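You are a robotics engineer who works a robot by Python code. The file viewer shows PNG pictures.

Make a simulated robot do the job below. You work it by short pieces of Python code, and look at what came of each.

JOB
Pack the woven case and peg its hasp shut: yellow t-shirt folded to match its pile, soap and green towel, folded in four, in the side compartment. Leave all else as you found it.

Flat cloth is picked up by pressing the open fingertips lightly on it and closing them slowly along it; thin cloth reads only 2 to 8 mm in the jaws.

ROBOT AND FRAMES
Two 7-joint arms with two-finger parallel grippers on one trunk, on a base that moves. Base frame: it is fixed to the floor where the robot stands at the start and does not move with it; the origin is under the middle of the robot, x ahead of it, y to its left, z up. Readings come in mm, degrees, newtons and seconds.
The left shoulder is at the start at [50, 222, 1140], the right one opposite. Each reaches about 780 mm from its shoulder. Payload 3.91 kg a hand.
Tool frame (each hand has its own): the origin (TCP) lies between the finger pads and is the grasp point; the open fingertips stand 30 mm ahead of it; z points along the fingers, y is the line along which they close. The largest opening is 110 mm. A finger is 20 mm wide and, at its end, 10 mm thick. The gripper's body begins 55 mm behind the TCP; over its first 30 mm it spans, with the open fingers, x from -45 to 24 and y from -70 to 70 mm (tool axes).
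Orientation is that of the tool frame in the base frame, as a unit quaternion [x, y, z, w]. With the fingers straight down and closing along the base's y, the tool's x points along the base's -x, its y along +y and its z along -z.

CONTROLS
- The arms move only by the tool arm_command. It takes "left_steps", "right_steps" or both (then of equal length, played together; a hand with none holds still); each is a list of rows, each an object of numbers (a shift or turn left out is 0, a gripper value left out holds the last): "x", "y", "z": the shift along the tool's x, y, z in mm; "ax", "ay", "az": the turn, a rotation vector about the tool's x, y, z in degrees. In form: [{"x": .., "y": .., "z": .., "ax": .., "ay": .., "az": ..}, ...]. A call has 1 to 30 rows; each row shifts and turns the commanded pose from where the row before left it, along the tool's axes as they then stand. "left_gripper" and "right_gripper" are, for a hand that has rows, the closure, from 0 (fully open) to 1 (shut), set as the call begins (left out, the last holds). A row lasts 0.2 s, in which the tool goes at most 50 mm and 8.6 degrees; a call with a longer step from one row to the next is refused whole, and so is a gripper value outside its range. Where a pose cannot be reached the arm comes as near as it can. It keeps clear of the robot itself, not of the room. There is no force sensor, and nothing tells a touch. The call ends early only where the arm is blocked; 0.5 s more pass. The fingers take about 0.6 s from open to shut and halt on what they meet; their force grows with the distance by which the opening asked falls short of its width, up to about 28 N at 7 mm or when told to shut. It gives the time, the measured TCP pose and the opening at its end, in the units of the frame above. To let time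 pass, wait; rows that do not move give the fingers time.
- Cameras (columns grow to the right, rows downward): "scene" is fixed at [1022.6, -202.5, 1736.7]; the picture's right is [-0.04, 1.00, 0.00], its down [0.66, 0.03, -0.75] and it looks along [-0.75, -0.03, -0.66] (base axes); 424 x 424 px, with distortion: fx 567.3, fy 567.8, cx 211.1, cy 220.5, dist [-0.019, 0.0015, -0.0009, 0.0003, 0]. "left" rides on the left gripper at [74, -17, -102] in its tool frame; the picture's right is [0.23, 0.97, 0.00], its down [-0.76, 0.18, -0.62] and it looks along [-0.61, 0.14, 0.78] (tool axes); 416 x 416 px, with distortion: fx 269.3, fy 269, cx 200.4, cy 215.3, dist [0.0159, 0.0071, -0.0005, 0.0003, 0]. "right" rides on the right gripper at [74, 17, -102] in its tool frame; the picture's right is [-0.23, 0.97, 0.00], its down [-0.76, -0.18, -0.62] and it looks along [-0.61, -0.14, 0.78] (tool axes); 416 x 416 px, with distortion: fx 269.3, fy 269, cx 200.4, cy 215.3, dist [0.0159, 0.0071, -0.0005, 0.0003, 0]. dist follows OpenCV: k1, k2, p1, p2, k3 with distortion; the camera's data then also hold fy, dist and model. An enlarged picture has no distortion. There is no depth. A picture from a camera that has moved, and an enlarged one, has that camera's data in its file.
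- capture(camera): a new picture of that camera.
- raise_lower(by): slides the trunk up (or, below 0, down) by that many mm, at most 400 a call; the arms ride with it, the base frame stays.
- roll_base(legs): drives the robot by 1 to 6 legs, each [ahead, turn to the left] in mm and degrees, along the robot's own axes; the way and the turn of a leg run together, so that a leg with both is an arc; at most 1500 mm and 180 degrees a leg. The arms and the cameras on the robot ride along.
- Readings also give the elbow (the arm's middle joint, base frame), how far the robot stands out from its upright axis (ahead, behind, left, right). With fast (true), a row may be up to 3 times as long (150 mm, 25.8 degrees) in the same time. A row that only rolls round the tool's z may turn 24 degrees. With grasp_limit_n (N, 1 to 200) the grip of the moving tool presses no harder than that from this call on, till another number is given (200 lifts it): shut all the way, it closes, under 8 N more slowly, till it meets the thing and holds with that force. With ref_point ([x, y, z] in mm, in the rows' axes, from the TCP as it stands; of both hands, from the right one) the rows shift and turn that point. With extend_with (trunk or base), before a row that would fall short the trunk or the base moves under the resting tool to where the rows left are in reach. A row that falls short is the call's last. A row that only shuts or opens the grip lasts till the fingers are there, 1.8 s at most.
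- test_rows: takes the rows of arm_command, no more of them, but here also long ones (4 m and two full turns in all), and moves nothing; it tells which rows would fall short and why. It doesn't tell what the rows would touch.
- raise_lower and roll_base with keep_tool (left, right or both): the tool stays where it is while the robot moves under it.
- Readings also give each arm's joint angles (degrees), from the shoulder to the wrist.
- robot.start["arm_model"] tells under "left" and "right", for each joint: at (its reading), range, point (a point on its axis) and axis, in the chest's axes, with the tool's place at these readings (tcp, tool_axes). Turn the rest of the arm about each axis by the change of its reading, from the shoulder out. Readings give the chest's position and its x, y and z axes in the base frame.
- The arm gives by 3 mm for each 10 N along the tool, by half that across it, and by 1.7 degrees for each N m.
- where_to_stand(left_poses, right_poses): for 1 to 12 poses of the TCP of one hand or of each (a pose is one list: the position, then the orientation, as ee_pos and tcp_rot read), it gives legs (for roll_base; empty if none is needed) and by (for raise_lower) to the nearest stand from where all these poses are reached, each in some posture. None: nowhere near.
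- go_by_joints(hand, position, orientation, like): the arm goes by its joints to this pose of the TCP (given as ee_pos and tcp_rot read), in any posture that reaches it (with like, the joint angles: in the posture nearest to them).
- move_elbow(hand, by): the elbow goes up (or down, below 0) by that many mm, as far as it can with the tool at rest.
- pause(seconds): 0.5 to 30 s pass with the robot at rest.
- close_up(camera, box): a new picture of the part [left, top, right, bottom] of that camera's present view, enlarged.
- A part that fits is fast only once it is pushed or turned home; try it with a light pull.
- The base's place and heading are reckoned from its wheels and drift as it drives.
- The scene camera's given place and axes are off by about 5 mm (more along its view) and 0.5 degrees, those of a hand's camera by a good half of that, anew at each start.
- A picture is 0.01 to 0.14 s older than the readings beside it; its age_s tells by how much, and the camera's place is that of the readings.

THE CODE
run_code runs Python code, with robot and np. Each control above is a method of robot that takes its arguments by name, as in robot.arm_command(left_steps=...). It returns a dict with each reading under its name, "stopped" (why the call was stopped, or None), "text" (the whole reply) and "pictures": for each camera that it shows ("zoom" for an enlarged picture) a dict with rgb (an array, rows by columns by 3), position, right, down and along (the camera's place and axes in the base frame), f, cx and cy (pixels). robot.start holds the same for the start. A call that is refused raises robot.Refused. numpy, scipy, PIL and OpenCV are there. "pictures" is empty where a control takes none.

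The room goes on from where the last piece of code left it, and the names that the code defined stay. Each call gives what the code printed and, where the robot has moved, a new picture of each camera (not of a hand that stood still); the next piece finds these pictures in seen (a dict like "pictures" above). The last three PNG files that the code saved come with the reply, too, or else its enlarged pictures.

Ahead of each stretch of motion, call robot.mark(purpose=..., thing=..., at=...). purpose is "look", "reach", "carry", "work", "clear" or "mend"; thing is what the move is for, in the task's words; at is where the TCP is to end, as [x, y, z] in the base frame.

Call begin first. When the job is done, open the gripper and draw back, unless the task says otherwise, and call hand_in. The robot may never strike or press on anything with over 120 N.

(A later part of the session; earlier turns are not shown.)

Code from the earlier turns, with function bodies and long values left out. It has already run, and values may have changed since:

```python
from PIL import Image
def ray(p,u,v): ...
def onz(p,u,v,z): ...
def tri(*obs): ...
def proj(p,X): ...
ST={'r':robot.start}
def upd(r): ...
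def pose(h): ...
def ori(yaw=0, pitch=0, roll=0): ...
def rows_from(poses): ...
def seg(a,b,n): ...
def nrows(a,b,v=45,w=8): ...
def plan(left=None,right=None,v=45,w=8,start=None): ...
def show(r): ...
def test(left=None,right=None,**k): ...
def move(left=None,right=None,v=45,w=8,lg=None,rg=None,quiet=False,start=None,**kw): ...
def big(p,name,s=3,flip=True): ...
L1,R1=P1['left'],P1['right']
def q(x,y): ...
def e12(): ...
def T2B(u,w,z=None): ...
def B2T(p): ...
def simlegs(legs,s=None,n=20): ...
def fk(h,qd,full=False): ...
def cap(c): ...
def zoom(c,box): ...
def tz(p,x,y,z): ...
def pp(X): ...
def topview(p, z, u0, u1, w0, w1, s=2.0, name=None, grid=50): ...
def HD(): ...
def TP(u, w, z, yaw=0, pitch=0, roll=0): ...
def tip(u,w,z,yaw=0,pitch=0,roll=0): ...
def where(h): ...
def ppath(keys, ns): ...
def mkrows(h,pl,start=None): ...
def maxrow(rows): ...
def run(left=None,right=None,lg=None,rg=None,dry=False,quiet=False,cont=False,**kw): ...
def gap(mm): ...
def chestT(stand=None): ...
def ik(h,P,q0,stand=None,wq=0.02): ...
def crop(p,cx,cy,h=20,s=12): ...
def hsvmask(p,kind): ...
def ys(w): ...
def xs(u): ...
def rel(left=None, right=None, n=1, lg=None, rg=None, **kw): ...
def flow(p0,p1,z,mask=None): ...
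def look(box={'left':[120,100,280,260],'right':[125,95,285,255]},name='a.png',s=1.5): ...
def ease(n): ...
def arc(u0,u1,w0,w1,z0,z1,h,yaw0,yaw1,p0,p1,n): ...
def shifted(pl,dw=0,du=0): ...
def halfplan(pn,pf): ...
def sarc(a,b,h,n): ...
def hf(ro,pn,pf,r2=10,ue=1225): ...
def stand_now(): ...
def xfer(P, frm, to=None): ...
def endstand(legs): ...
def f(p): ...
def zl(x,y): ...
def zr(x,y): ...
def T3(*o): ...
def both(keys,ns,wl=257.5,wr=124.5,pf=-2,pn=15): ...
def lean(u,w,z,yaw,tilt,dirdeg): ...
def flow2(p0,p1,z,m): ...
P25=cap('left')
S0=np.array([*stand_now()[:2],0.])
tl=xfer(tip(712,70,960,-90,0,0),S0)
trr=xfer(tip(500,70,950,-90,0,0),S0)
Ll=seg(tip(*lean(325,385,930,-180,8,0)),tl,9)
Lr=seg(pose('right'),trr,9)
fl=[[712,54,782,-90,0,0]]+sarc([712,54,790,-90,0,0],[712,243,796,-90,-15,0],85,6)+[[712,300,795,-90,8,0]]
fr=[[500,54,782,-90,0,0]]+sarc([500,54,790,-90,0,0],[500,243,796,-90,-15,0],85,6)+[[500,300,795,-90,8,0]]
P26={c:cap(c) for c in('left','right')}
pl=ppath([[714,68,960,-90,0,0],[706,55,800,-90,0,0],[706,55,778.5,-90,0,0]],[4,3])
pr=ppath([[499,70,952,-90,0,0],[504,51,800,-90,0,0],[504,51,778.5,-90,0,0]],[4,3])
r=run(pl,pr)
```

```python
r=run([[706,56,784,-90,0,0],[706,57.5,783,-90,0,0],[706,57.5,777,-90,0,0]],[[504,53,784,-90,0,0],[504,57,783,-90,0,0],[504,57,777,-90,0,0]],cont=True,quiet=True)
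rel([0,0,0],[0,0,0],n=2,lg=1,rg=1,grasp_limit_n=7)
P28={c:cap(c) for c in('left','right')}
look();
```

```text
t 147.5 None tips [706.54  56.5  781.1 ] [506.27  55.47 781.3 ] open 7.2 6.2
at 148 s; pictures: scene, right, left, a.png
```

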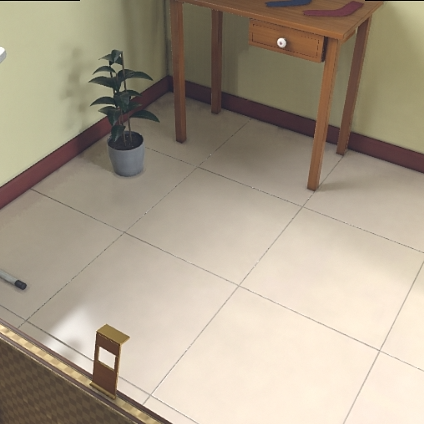

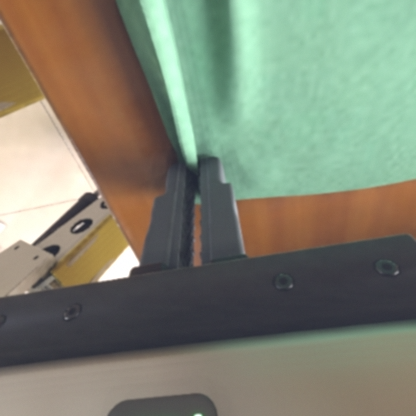

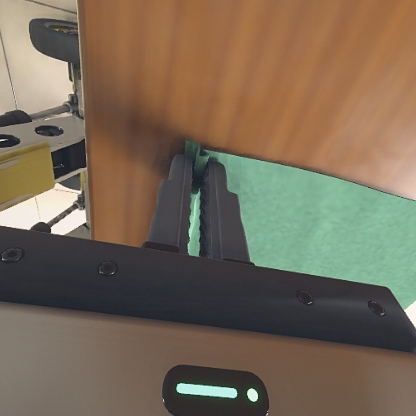

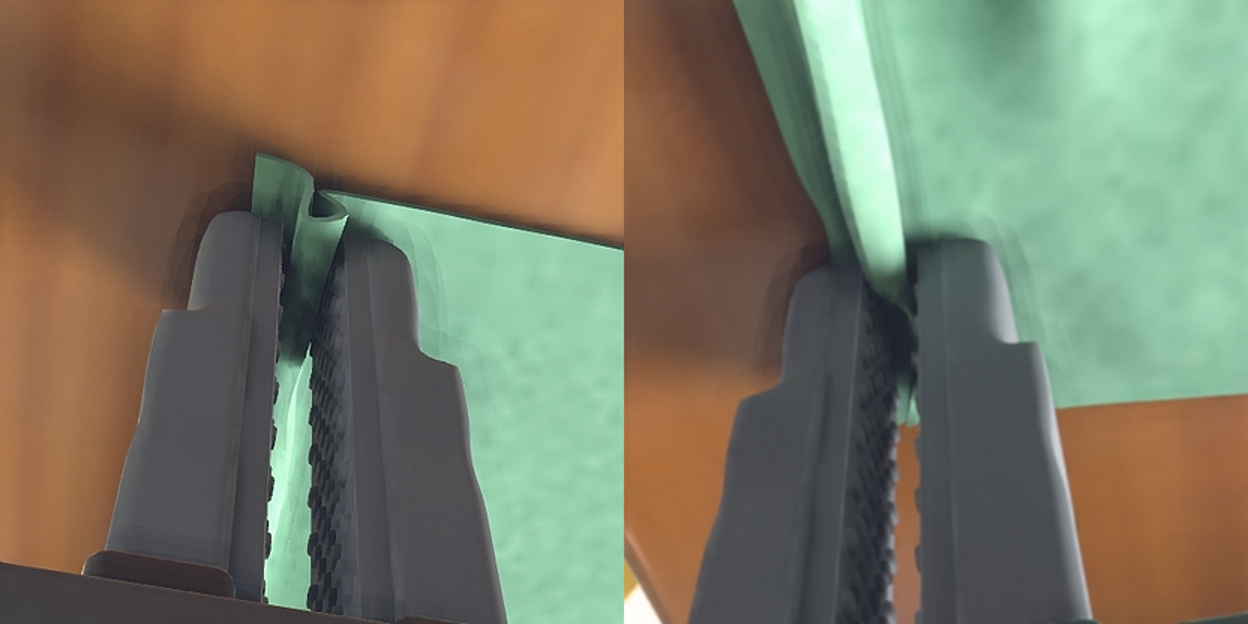

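```python
pl=[[706,57.5,789,-90,0,0]]+sarc([706,57.5,789,-90,0,0],[702,215,794,-90,-16,0],68,12)
pr=[[504,57,789,-90,0,0]]+sarc([504,57,789,-90,0,0],[499,211,794,-90,-16,0],68,12)
robot.mark(purpose='work',thing='green towel (fold in half)',at=tip(*pl[-1])[0].tolist())
r=run(pl,pr,cont=True,lg=1,rg=1,grasp_limit_n=20)
P29={c:cap(c) for c in('left','right')}
Image.fromarray(np.hstack([topview(P29['left'],782,580,780,80,320,3),topview(P29['right'],782,420,620,80,320,3)])).save('b.png')
```

```text
t 150.6 stopped None
  left [1289.8, -622.3, 822.3] [0.958, -0.252, 0.036, -0.134] open 6.3 J [75.7, 45.7, -94.1, 86.3, -88.8, 87.3, 130.4] elb [1522.1, -560.2, 1081.4]
  right [1117.8, -520.6, 822.0] [0.958, -0.251, 0.035, -0.132] open 2.5 J [75.7, -1.2, -95.0, 61.2, -86.2, 86.3, -27.7] elb [945.0, -322.4, 1063.4]
  base [1279.2, -129.0, -119.3] chest [1283.7, -124.1, 1137.9] out [539.0, 293.0, 486.0, 293.0]
  tips [700.95 214.76 793.45] [501.13 211.41 793.12]
at 151 s; pictures: scene, right, left, b.png
```

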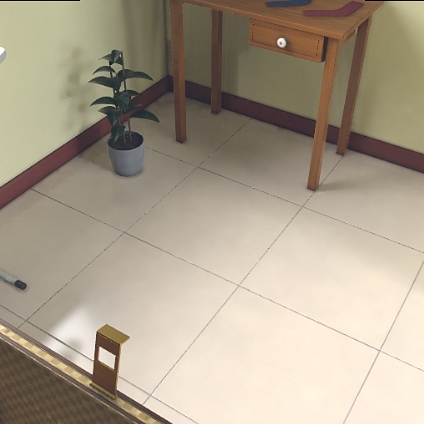

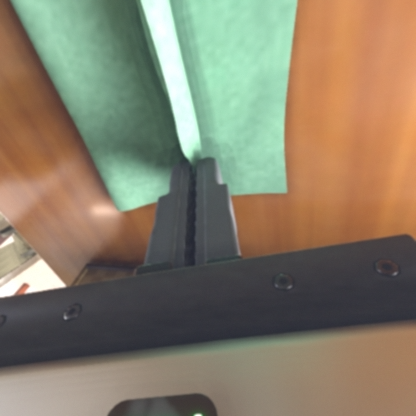

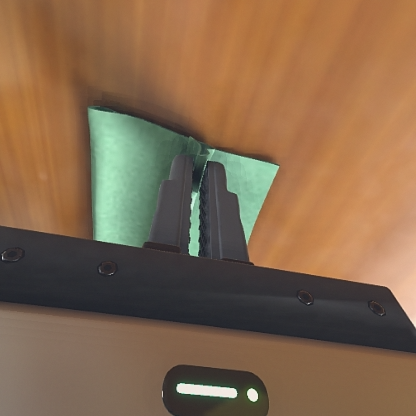

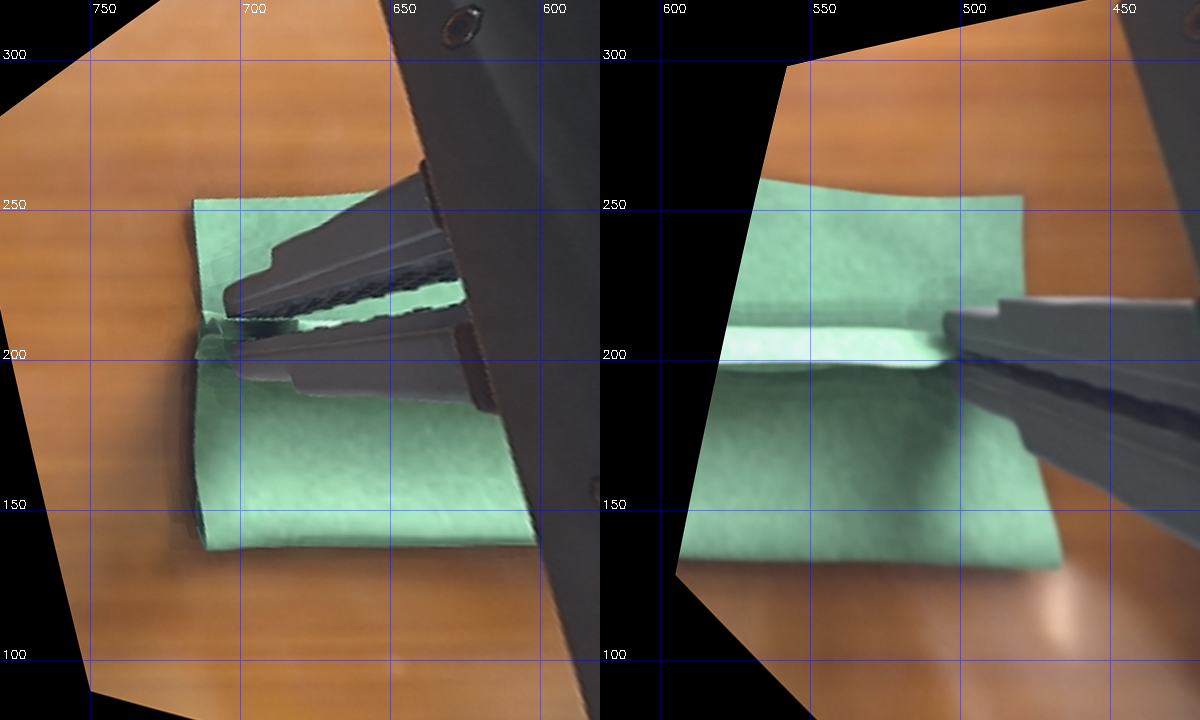

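```python
robot.mark(purpose='work',thing='green towel (smooth the fold)',at=tip(702,285,794,-90,8,0)[0].tolist())
r=run([[702,217,796,-90,-16,0],[702,220,798,-90,-16,0]],[[499,213,796,-90,-16,0],[499,216,798,-90,-16,0]],cont=True,lg=gap(32),rg=gap(32),quiet=True)
pl=ppath([[702,220,798,-90,-16,0],[702,236,796,-90,-2,0],[702,280,794,-90,8,0],[702,284,830,-90,5,0]],[2,4,2])
pr=ppath([[499,216,798,-90,-16,0],[499,232,796,-90,-2,0],[499,277,794,-90,8,0],[499,280,830,-90,5,0]],[2,4,2])
r=run(pl,pr,cont=True)
P30={c:cap(c) for c in('left','right')}
Image.fromarray(np.hstack([topview(P30['left'],784,560,780,80,320,2.7),topview(P30['right'],784,420,640,80,320,2.7)])).save('b.png')
```

```text
t 153.6 stopped None
  left [1260.4, -673.6, 859.9] [0.966, -0.254, -0.01, 0.042] open 32.5 J [79.6, 48.9, -92.3, 92.5, -101.0, 76.8, 134.9] elb [1536.5, -562.3, 1101.1]
  right [1089.4, -570.7, 861.4] [0.967, -0.253, -0.01, 0.042] open 31.5 J [82.9, 1.0, -97.5, 68.6, -98.7, 78.4, -20.7] elb [932.5, -323.9, 1101.0]
  base [1279.2, -129.0, -119.3] chest [1282.8, -125.0, 1140.2] out [541.0, 293.0, 497.0, 293.0]
  tips [700.77 284.72 830.01] [501.26 279.71 831.51]
at 154 s; pictures: scene, right, left, b.png
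```

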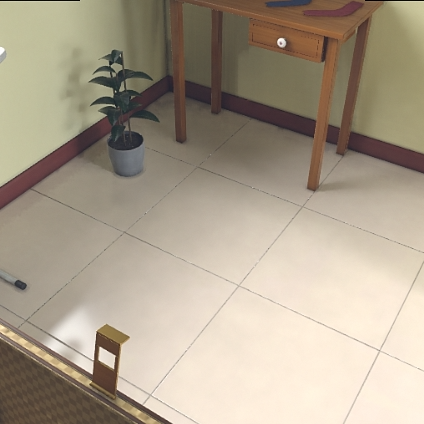

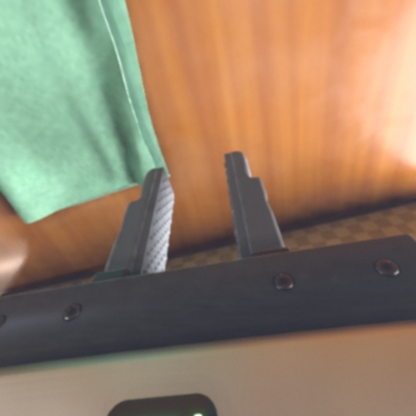

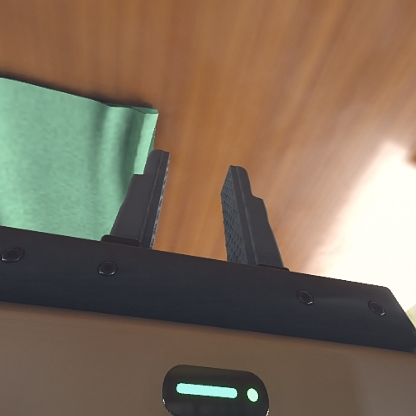

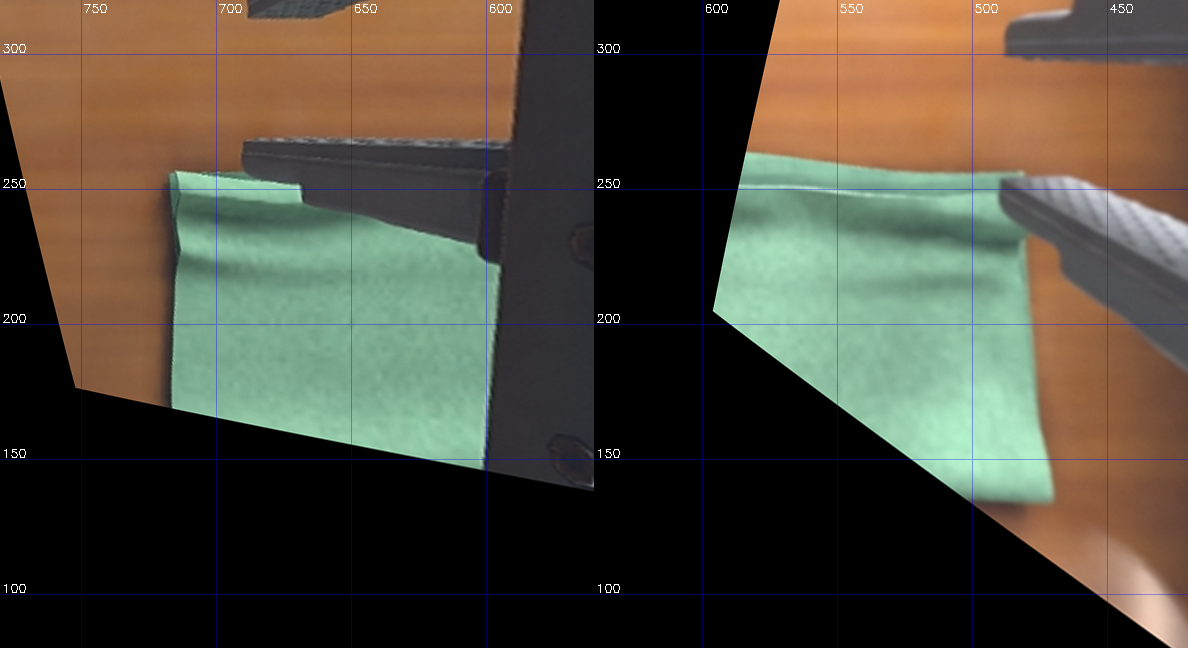

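```python
ZS=zoom('scene',[65,315,165,415]); big(ZS,'a.png')
Image.fromarray(np.hstack([crop(R1,298,142,22,14),crop(L1,48,150,22,14)])).save('b.png')
```

```text
at 154 s; pictures: a.png, b.png
```

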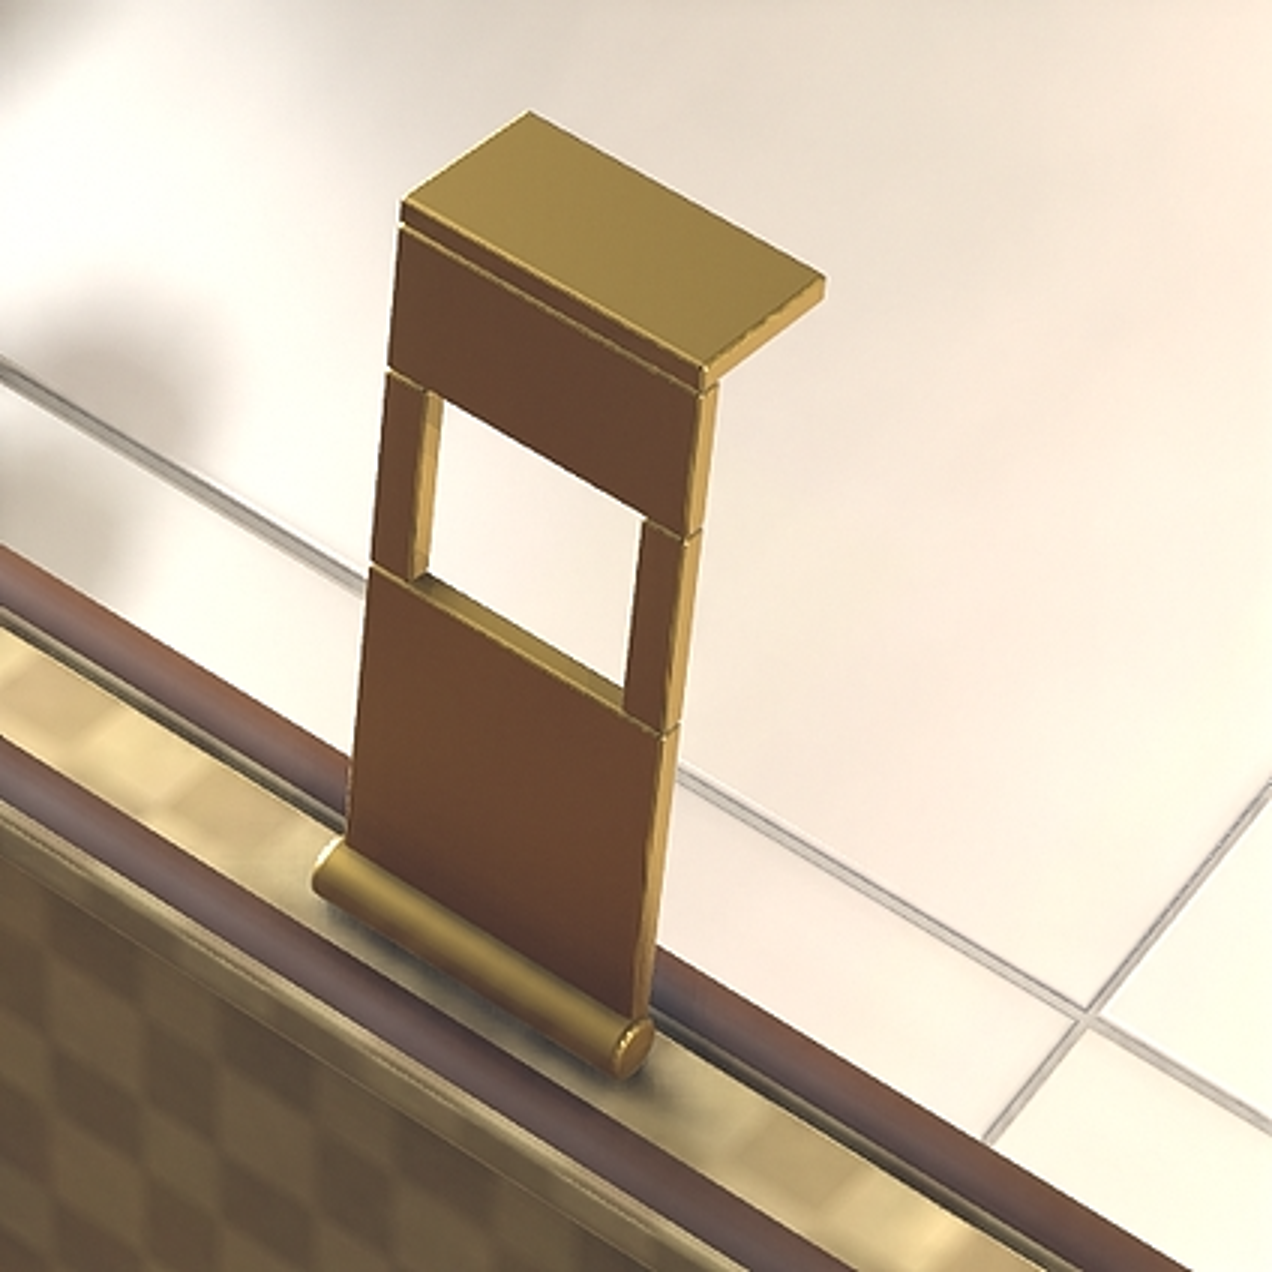

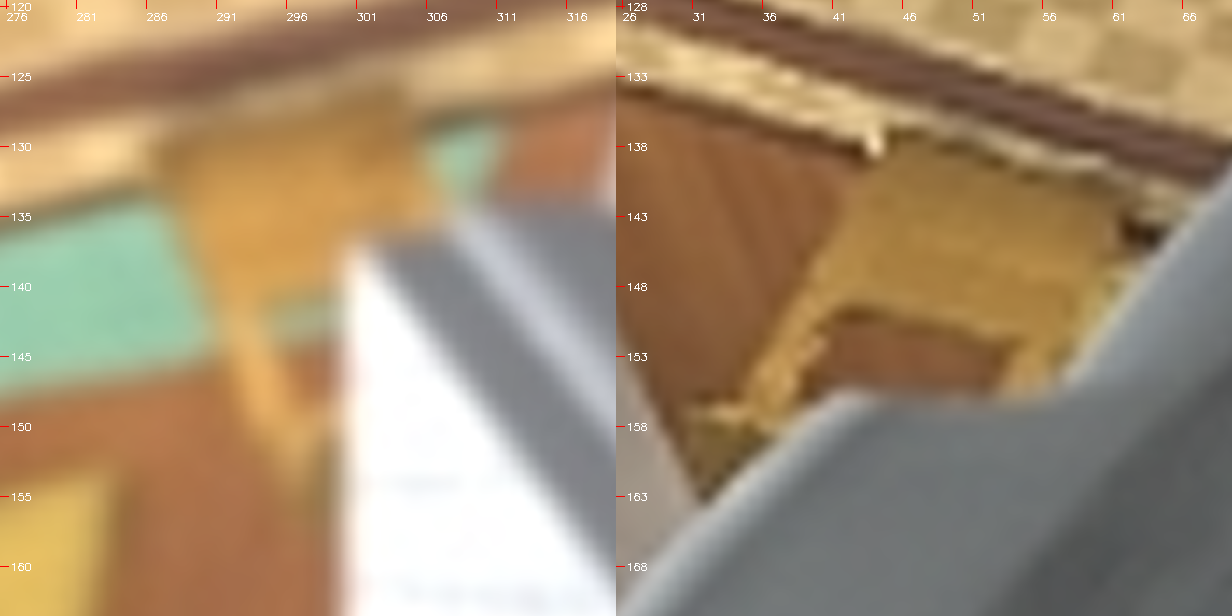

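```python
robot.mark(purpose='reach',thing='green towel (short edge)',at=tip(693,198,782,-180,0,0)[0].tolist())
pl=ppath([[702,284,830,-90,5,0],[698,250,870,-125,2,0],[693,198,850,-180,0,0]],[5,7])
pr=ppath([[499,280,830,-90,5,0],[485,230,935,-90,3,0],[320,70,965,-90,0,0]],[5,7])
t=run(pl,pr,dry=True)
if 'every row' in t['text']:
    r=run(pl,pr,cont=True,lg=gap(34))
    P31=cap('left'); topview(P31,784,560,780,80,320,4,'b.png',10)
```

```text
{'left': (12, (np.float64(10.8), np.float64(7.9))), 'right': (12, (np.float64(33.0), np.float64(0.5)))}
every row is in reach
t 156.5 stopped None
  left [1295.0, -597.3, 878.3] [-0.504, 0.864, -0.001, 0.001] open 33.6 J [83.0, 57.4, -94.9, 111.4, -97.7, 81.5, 54.6] elb [1577.5, -545.0, 1115.8]
  right [1034.7, -300.5, 995.4] [0.967, -0.254, 0.0, 0.002] open 31.5 J [96.8, 44.9, -85.1, 138.2, -79.7, 92.8, 4.0] elb [786.8, -157.2, 1167.5]
  base [1279.3, -129.1, -119.3] chest [1284.0, -125.1, 1137.7] out [507.0, 293.0, 526.0, 478.0]
  tips [693.18 198.67 848.3 ] [320.2   69.32 965.4 ]
at 157 s; pictures: scene, right, left, b.png
```

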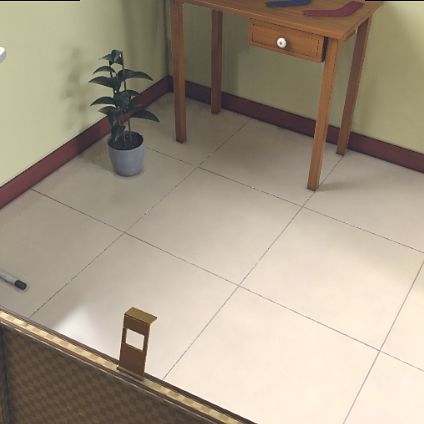

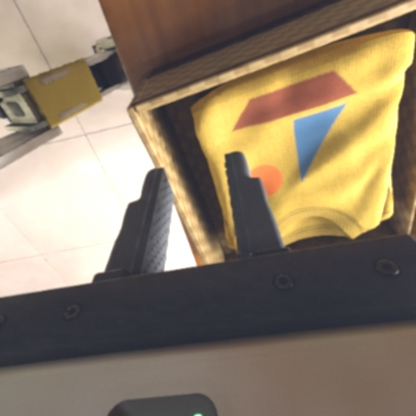

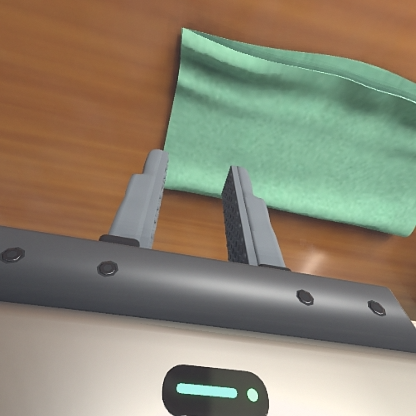

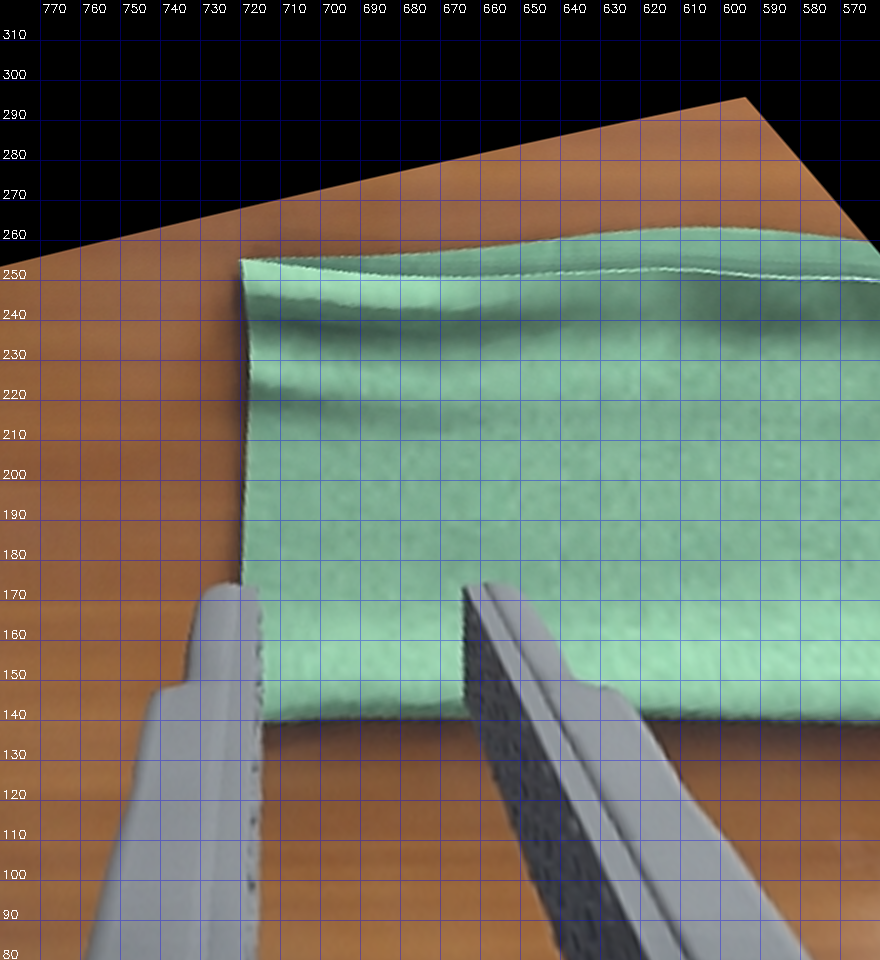

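```python
print('elbow',B2T(ST['r']['right_elbow']), 'wrist',B2T(pose('right')[0]-pose('right')[1].apply([0,0,190])))
P31r=cap('right'); S31=cap('scene')
topview(P31r,876,60,480,-40,380,2.5,'a.png')
ZS2=zoom('scene',[0,250,260,424]); big(ZS2,'b.png')
ZR_=zoom('right',[100,0,416,316]); big(ZR_,'c.png')
```

```text
elbow [  33.84   67.05 1167.5 ] wrist [ 319.97   68.47 1185.4 ]
at 157 s; pictures: a.png, b.png, c.png
```

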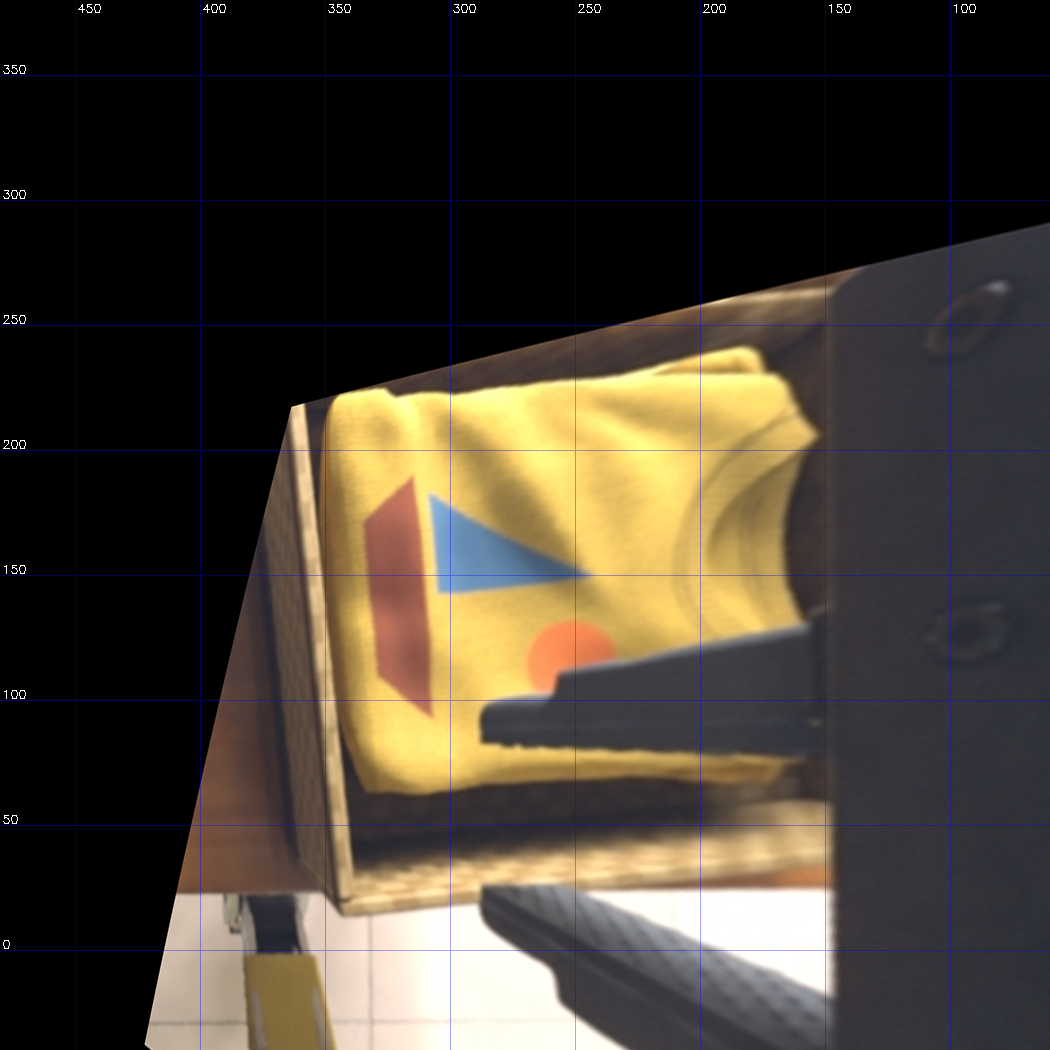

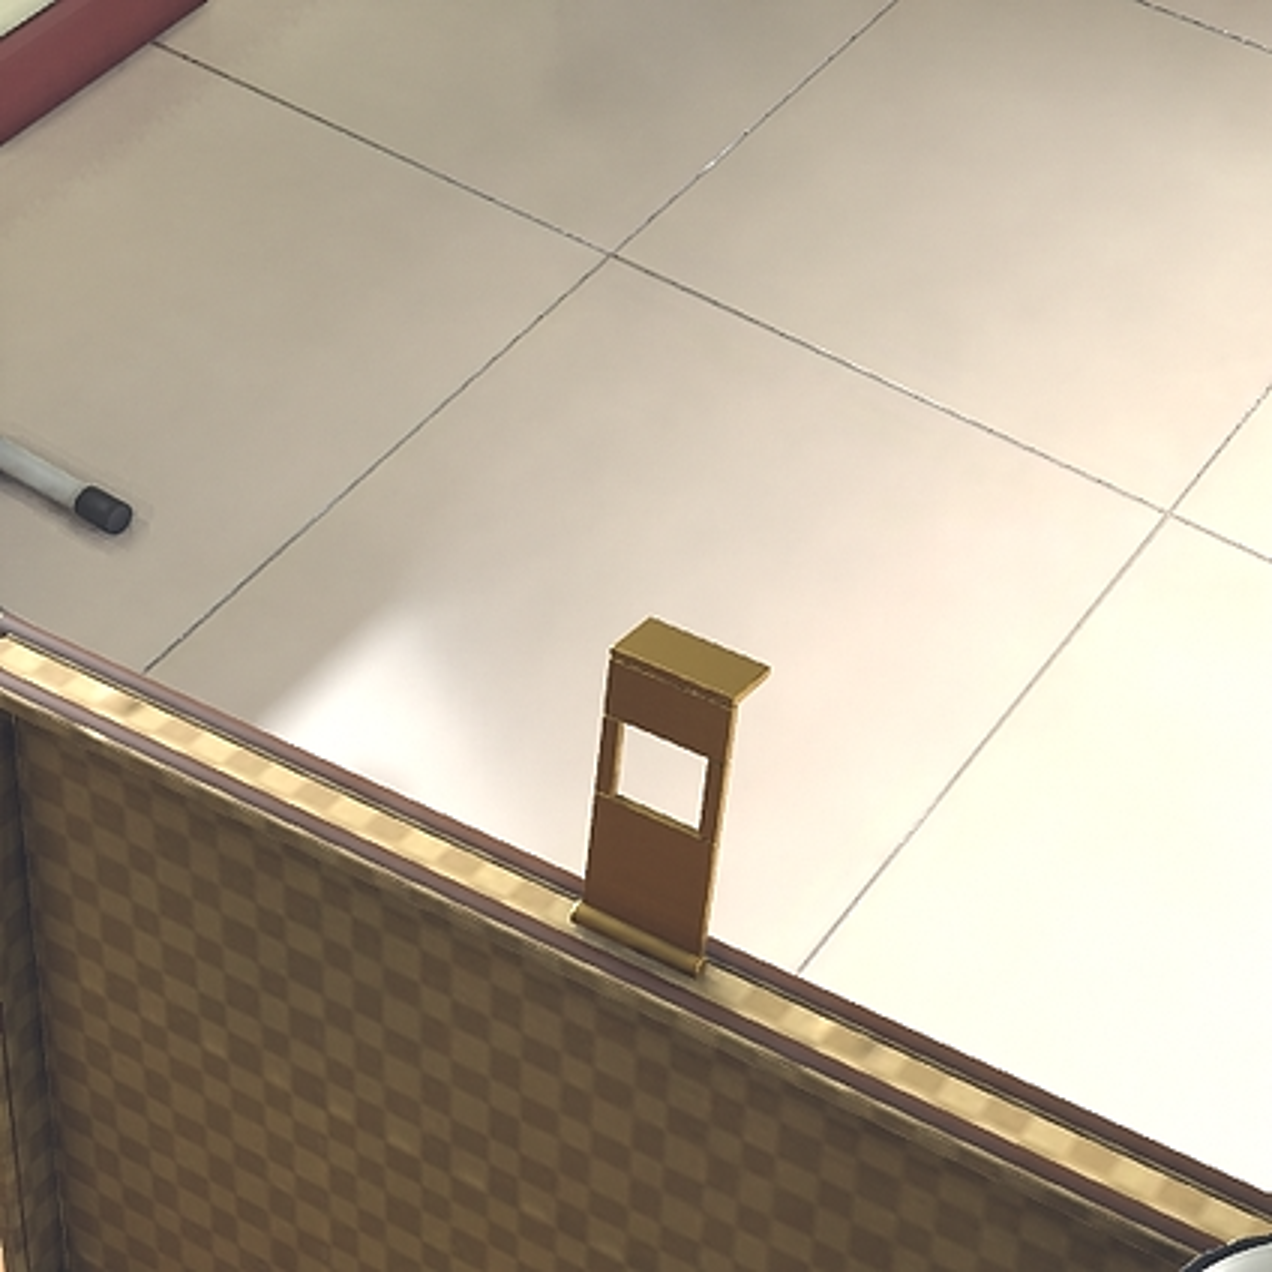

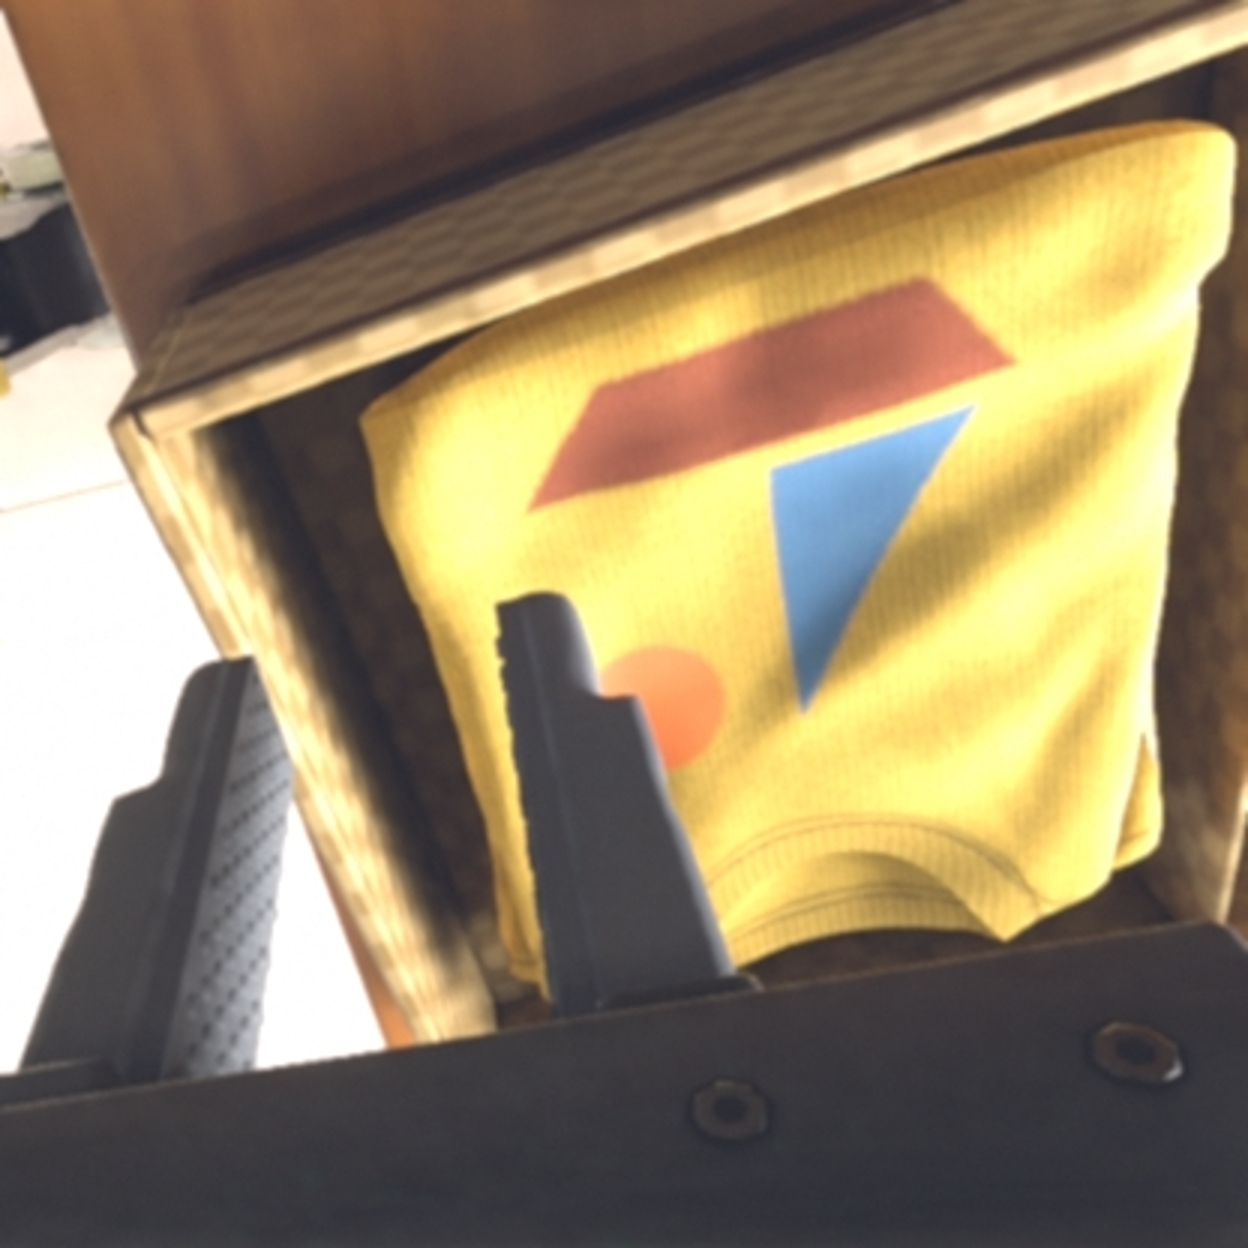

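```python
robot.mark(purpose='mend',thing='right elbow, clear of the case lid',at=tip(362,48,968,-90,0,0)[0].tolist())
r=run(None,ppath([[320,70,965,-90,0,0],[345,68,966,-90,0,0],[362,48,968,-90,0,0]],[2,2]),cont=True)
print('elbow',B2T(r['right_elbow']))
r=upd(robot.move_elbow(hand='right',by=170)); show(r); print('elbow',B2T(r['right_elbow']))
P32r=cap('right'); topview(P32r,876,60,480,-40,380,2,'a.png');
```

```text
t 158.0 stopped None
  left [1295.1, -597.0, 879.4] [-0.504, 0.864, -0.001, 0.001] open 33.6 J [83.0, 57.3, -94.9, 111.4, -97.7, 81.4, 54.6] elb [1577.5, -545.0, 1115.8]
  right [1082.0, -303.4, 999.6] [0.967, -0.254, 0.0, 0.001] open 31.5 J [97.7, 33.8, -84.5, 137.5, -78.6, 91.9, 14.5] elb [807.5, -210.5, 1172.8]
  base [1279.2, -129.0, -119.3] chest [1283.5, -124.7, 1137.7] out [507.0, 293.0, 526.0, 430.0]
  tips [693.12 198.36 849.4 ] [362.74  48.42 969.6 ]
elbow [  78.16  103.17 1172.8 ]
t 159.6 stopped None
  left [1295.3, -596.9, 879.2] [-0.504, 0.864, -0.002, 0.001] open 33.6 J [83.0, 57.3, -94.9, 111.4, -97.6, 81.5, 54.5] elb [1576.8, -546.1, 1113.6]
  right [1084.2, -303.4, 998.4] [0.967, -0.254, 0.0, 0.001] open 31.5 J [139.8, 24.3, -122.8, 137.5, -60.3, 55.2, 0.5] elb [881.5, -172.1, 1345.6]
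  base [1279.3, -129.0, -119.3] chest [1283.7, -125.0, 1138.3] out [507.0, 293.0, 526.0, 398.0]
elbow [ 123.54   33.23 1345.6 ]
at 160 s; pictures: scene, right, a.png
```

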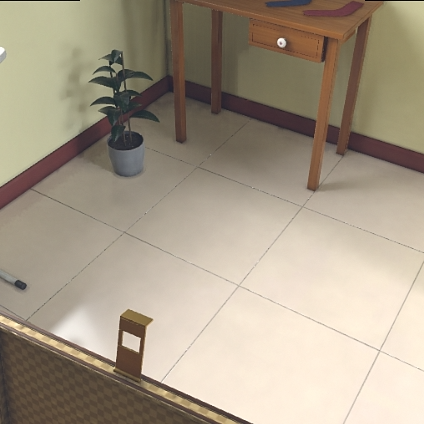

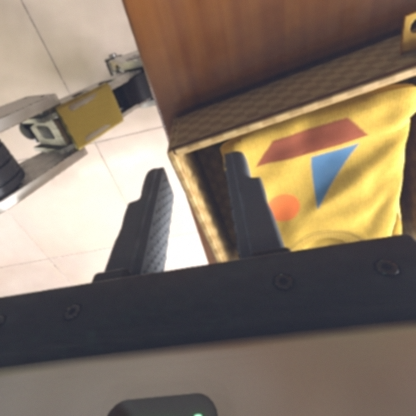

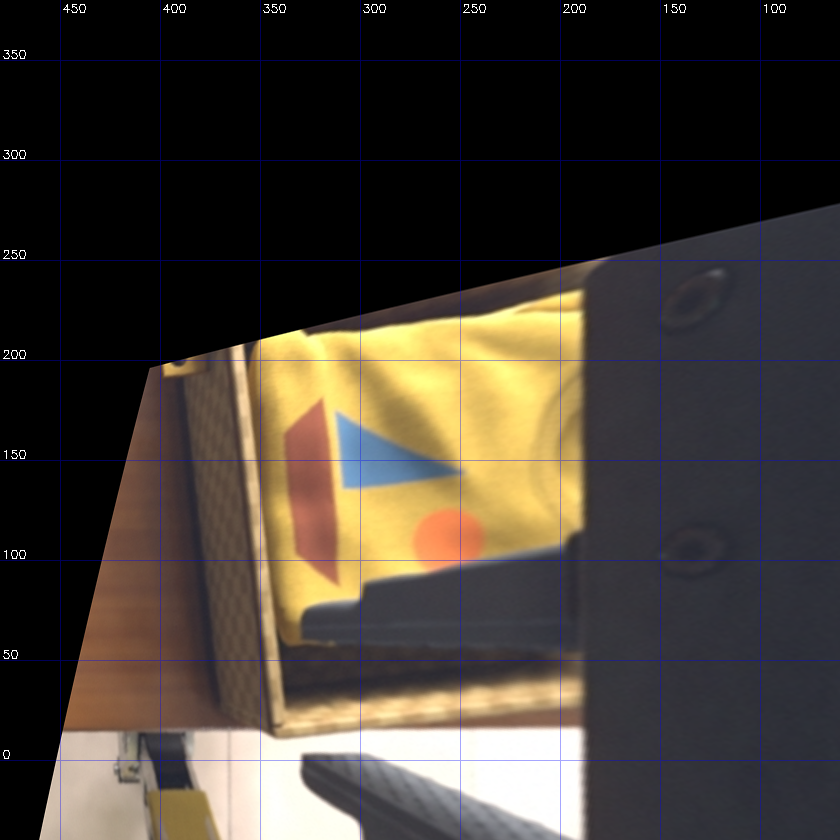

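```python
robot.mark(purpose='reach',thing='green towel (short edge)',at=tip(694,197,780,-180,0,0)[0].tolist())
r=run(ppath([[693,198,850,-180,0,0],[694,197,798,-180,0,0],[694,197,779.5,-180,0,0]],[2,3]),cont=True)
rel([0,0,0],None,n=2,lg=1,grasp_limit_n=7)
look({'left':[80,20,340,280]},s=2.5);
```

```text
t 160.9 stopped None
  left [1298.0, -596.5, 811.5] [-0.503, 0.864, -0.003, 0.0] open 33.6 J [76.7, 54.9, -99.8, 106.9, -104.1, 72.8, 54.6] elb [1565.1, -547.2, 1091.5]
  right [1081.9, -303.0, 998.4] [0.967, -0.254, 0.0, 0.001] open 31.5 J [139.7, 24.4, -122.7, 137.5, -60.4, 55.3, 0.6] elb [880.4, -167.7, 1345.8]
  base [1279.3, -129.0, -119.3] chest [1283.4, -123.7, 1138.4] out [505.0, 293.0, 520.0, 400.0]
  tips [695.47 196.61 781.5 ] [362.46  48.12 968.4 ]
t 163.5 None tips [695.27 198.12 781.8 ] [362.65  48.47 968.7 ] open 8.0 31.5
at 164 s; pictures: scene, left, a.png
```

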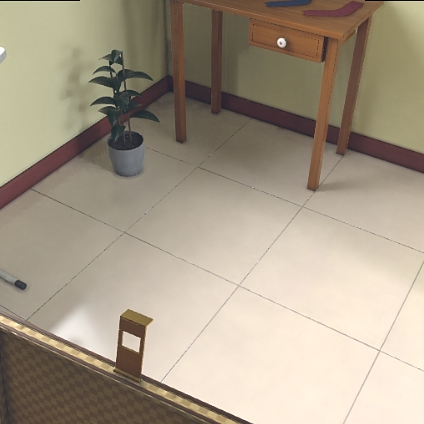

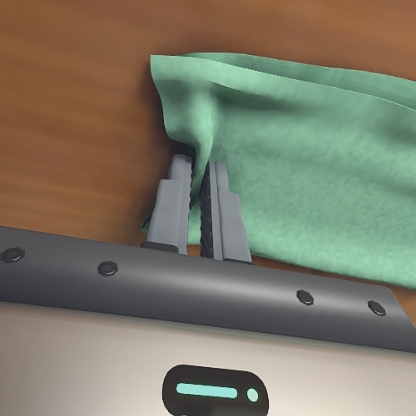

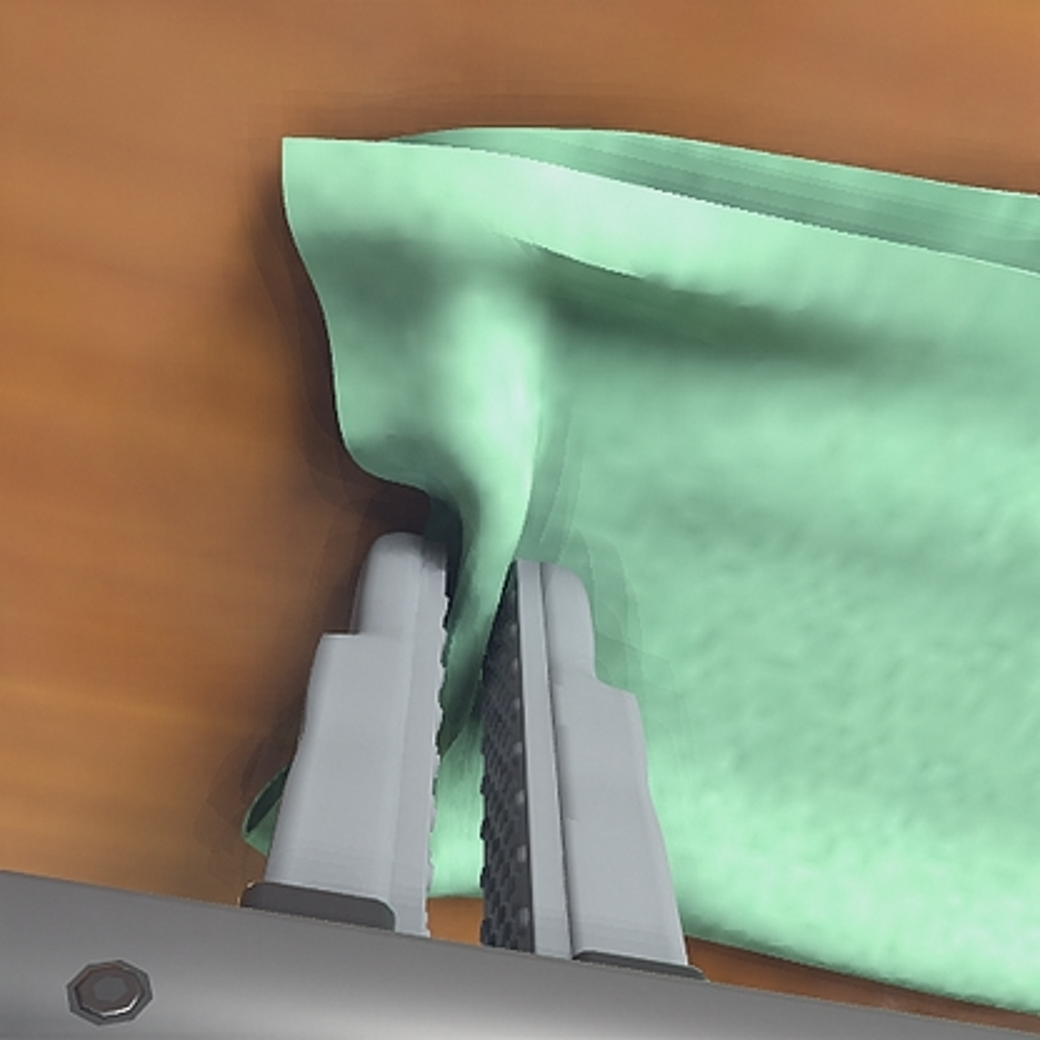

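```python
pl=[[694,197,790,-180,0,0]]+sarc([694,197,790,-180,0,0],[534,197,802,-180,0,16],72,12)
robot.mark(purpose='work',thing='green towel (fold in four)',at=tip(*pl[-1])[0].tolist())
r=run(pl,cont=True,lg=1,grasp_limit_n=20)
P33=cap('left'); topview(P33,784,440,680,100,320,4,'b.png',10)
look({'left':[40,20,340,320]},s=2.5);
```

```text
t 166.6 stopped None
  left [1152.8, -513.6, 830.3] [-0.499, 0.855, -0.121, 0.069] open 6.2 J [80.3, 17.8, -102.1, 95.3, -103.9, 91.7, 80.0] elb [1375.5, -561.9, 1084.9]
  right [1082.9, -304.2, 996.6] [0.967, -0.254, 0.0, 0.001] open 31.5 J [139.7, 24.4, -122.7, 137.5, -60.4, 55.3, 0.6] elb [876.4, -172.1, 1344.1]
  base [1279.2, -129.0, -119.3] chest [1283.9, -124.3, 1137.8] out [504.0, 293.0, 355.0, 399.0]
  tips [536.39 196.22 801.46] [363.92  48.67 966.6 ]
at 167 s; pictures: scene, left, b.png, a.png
```

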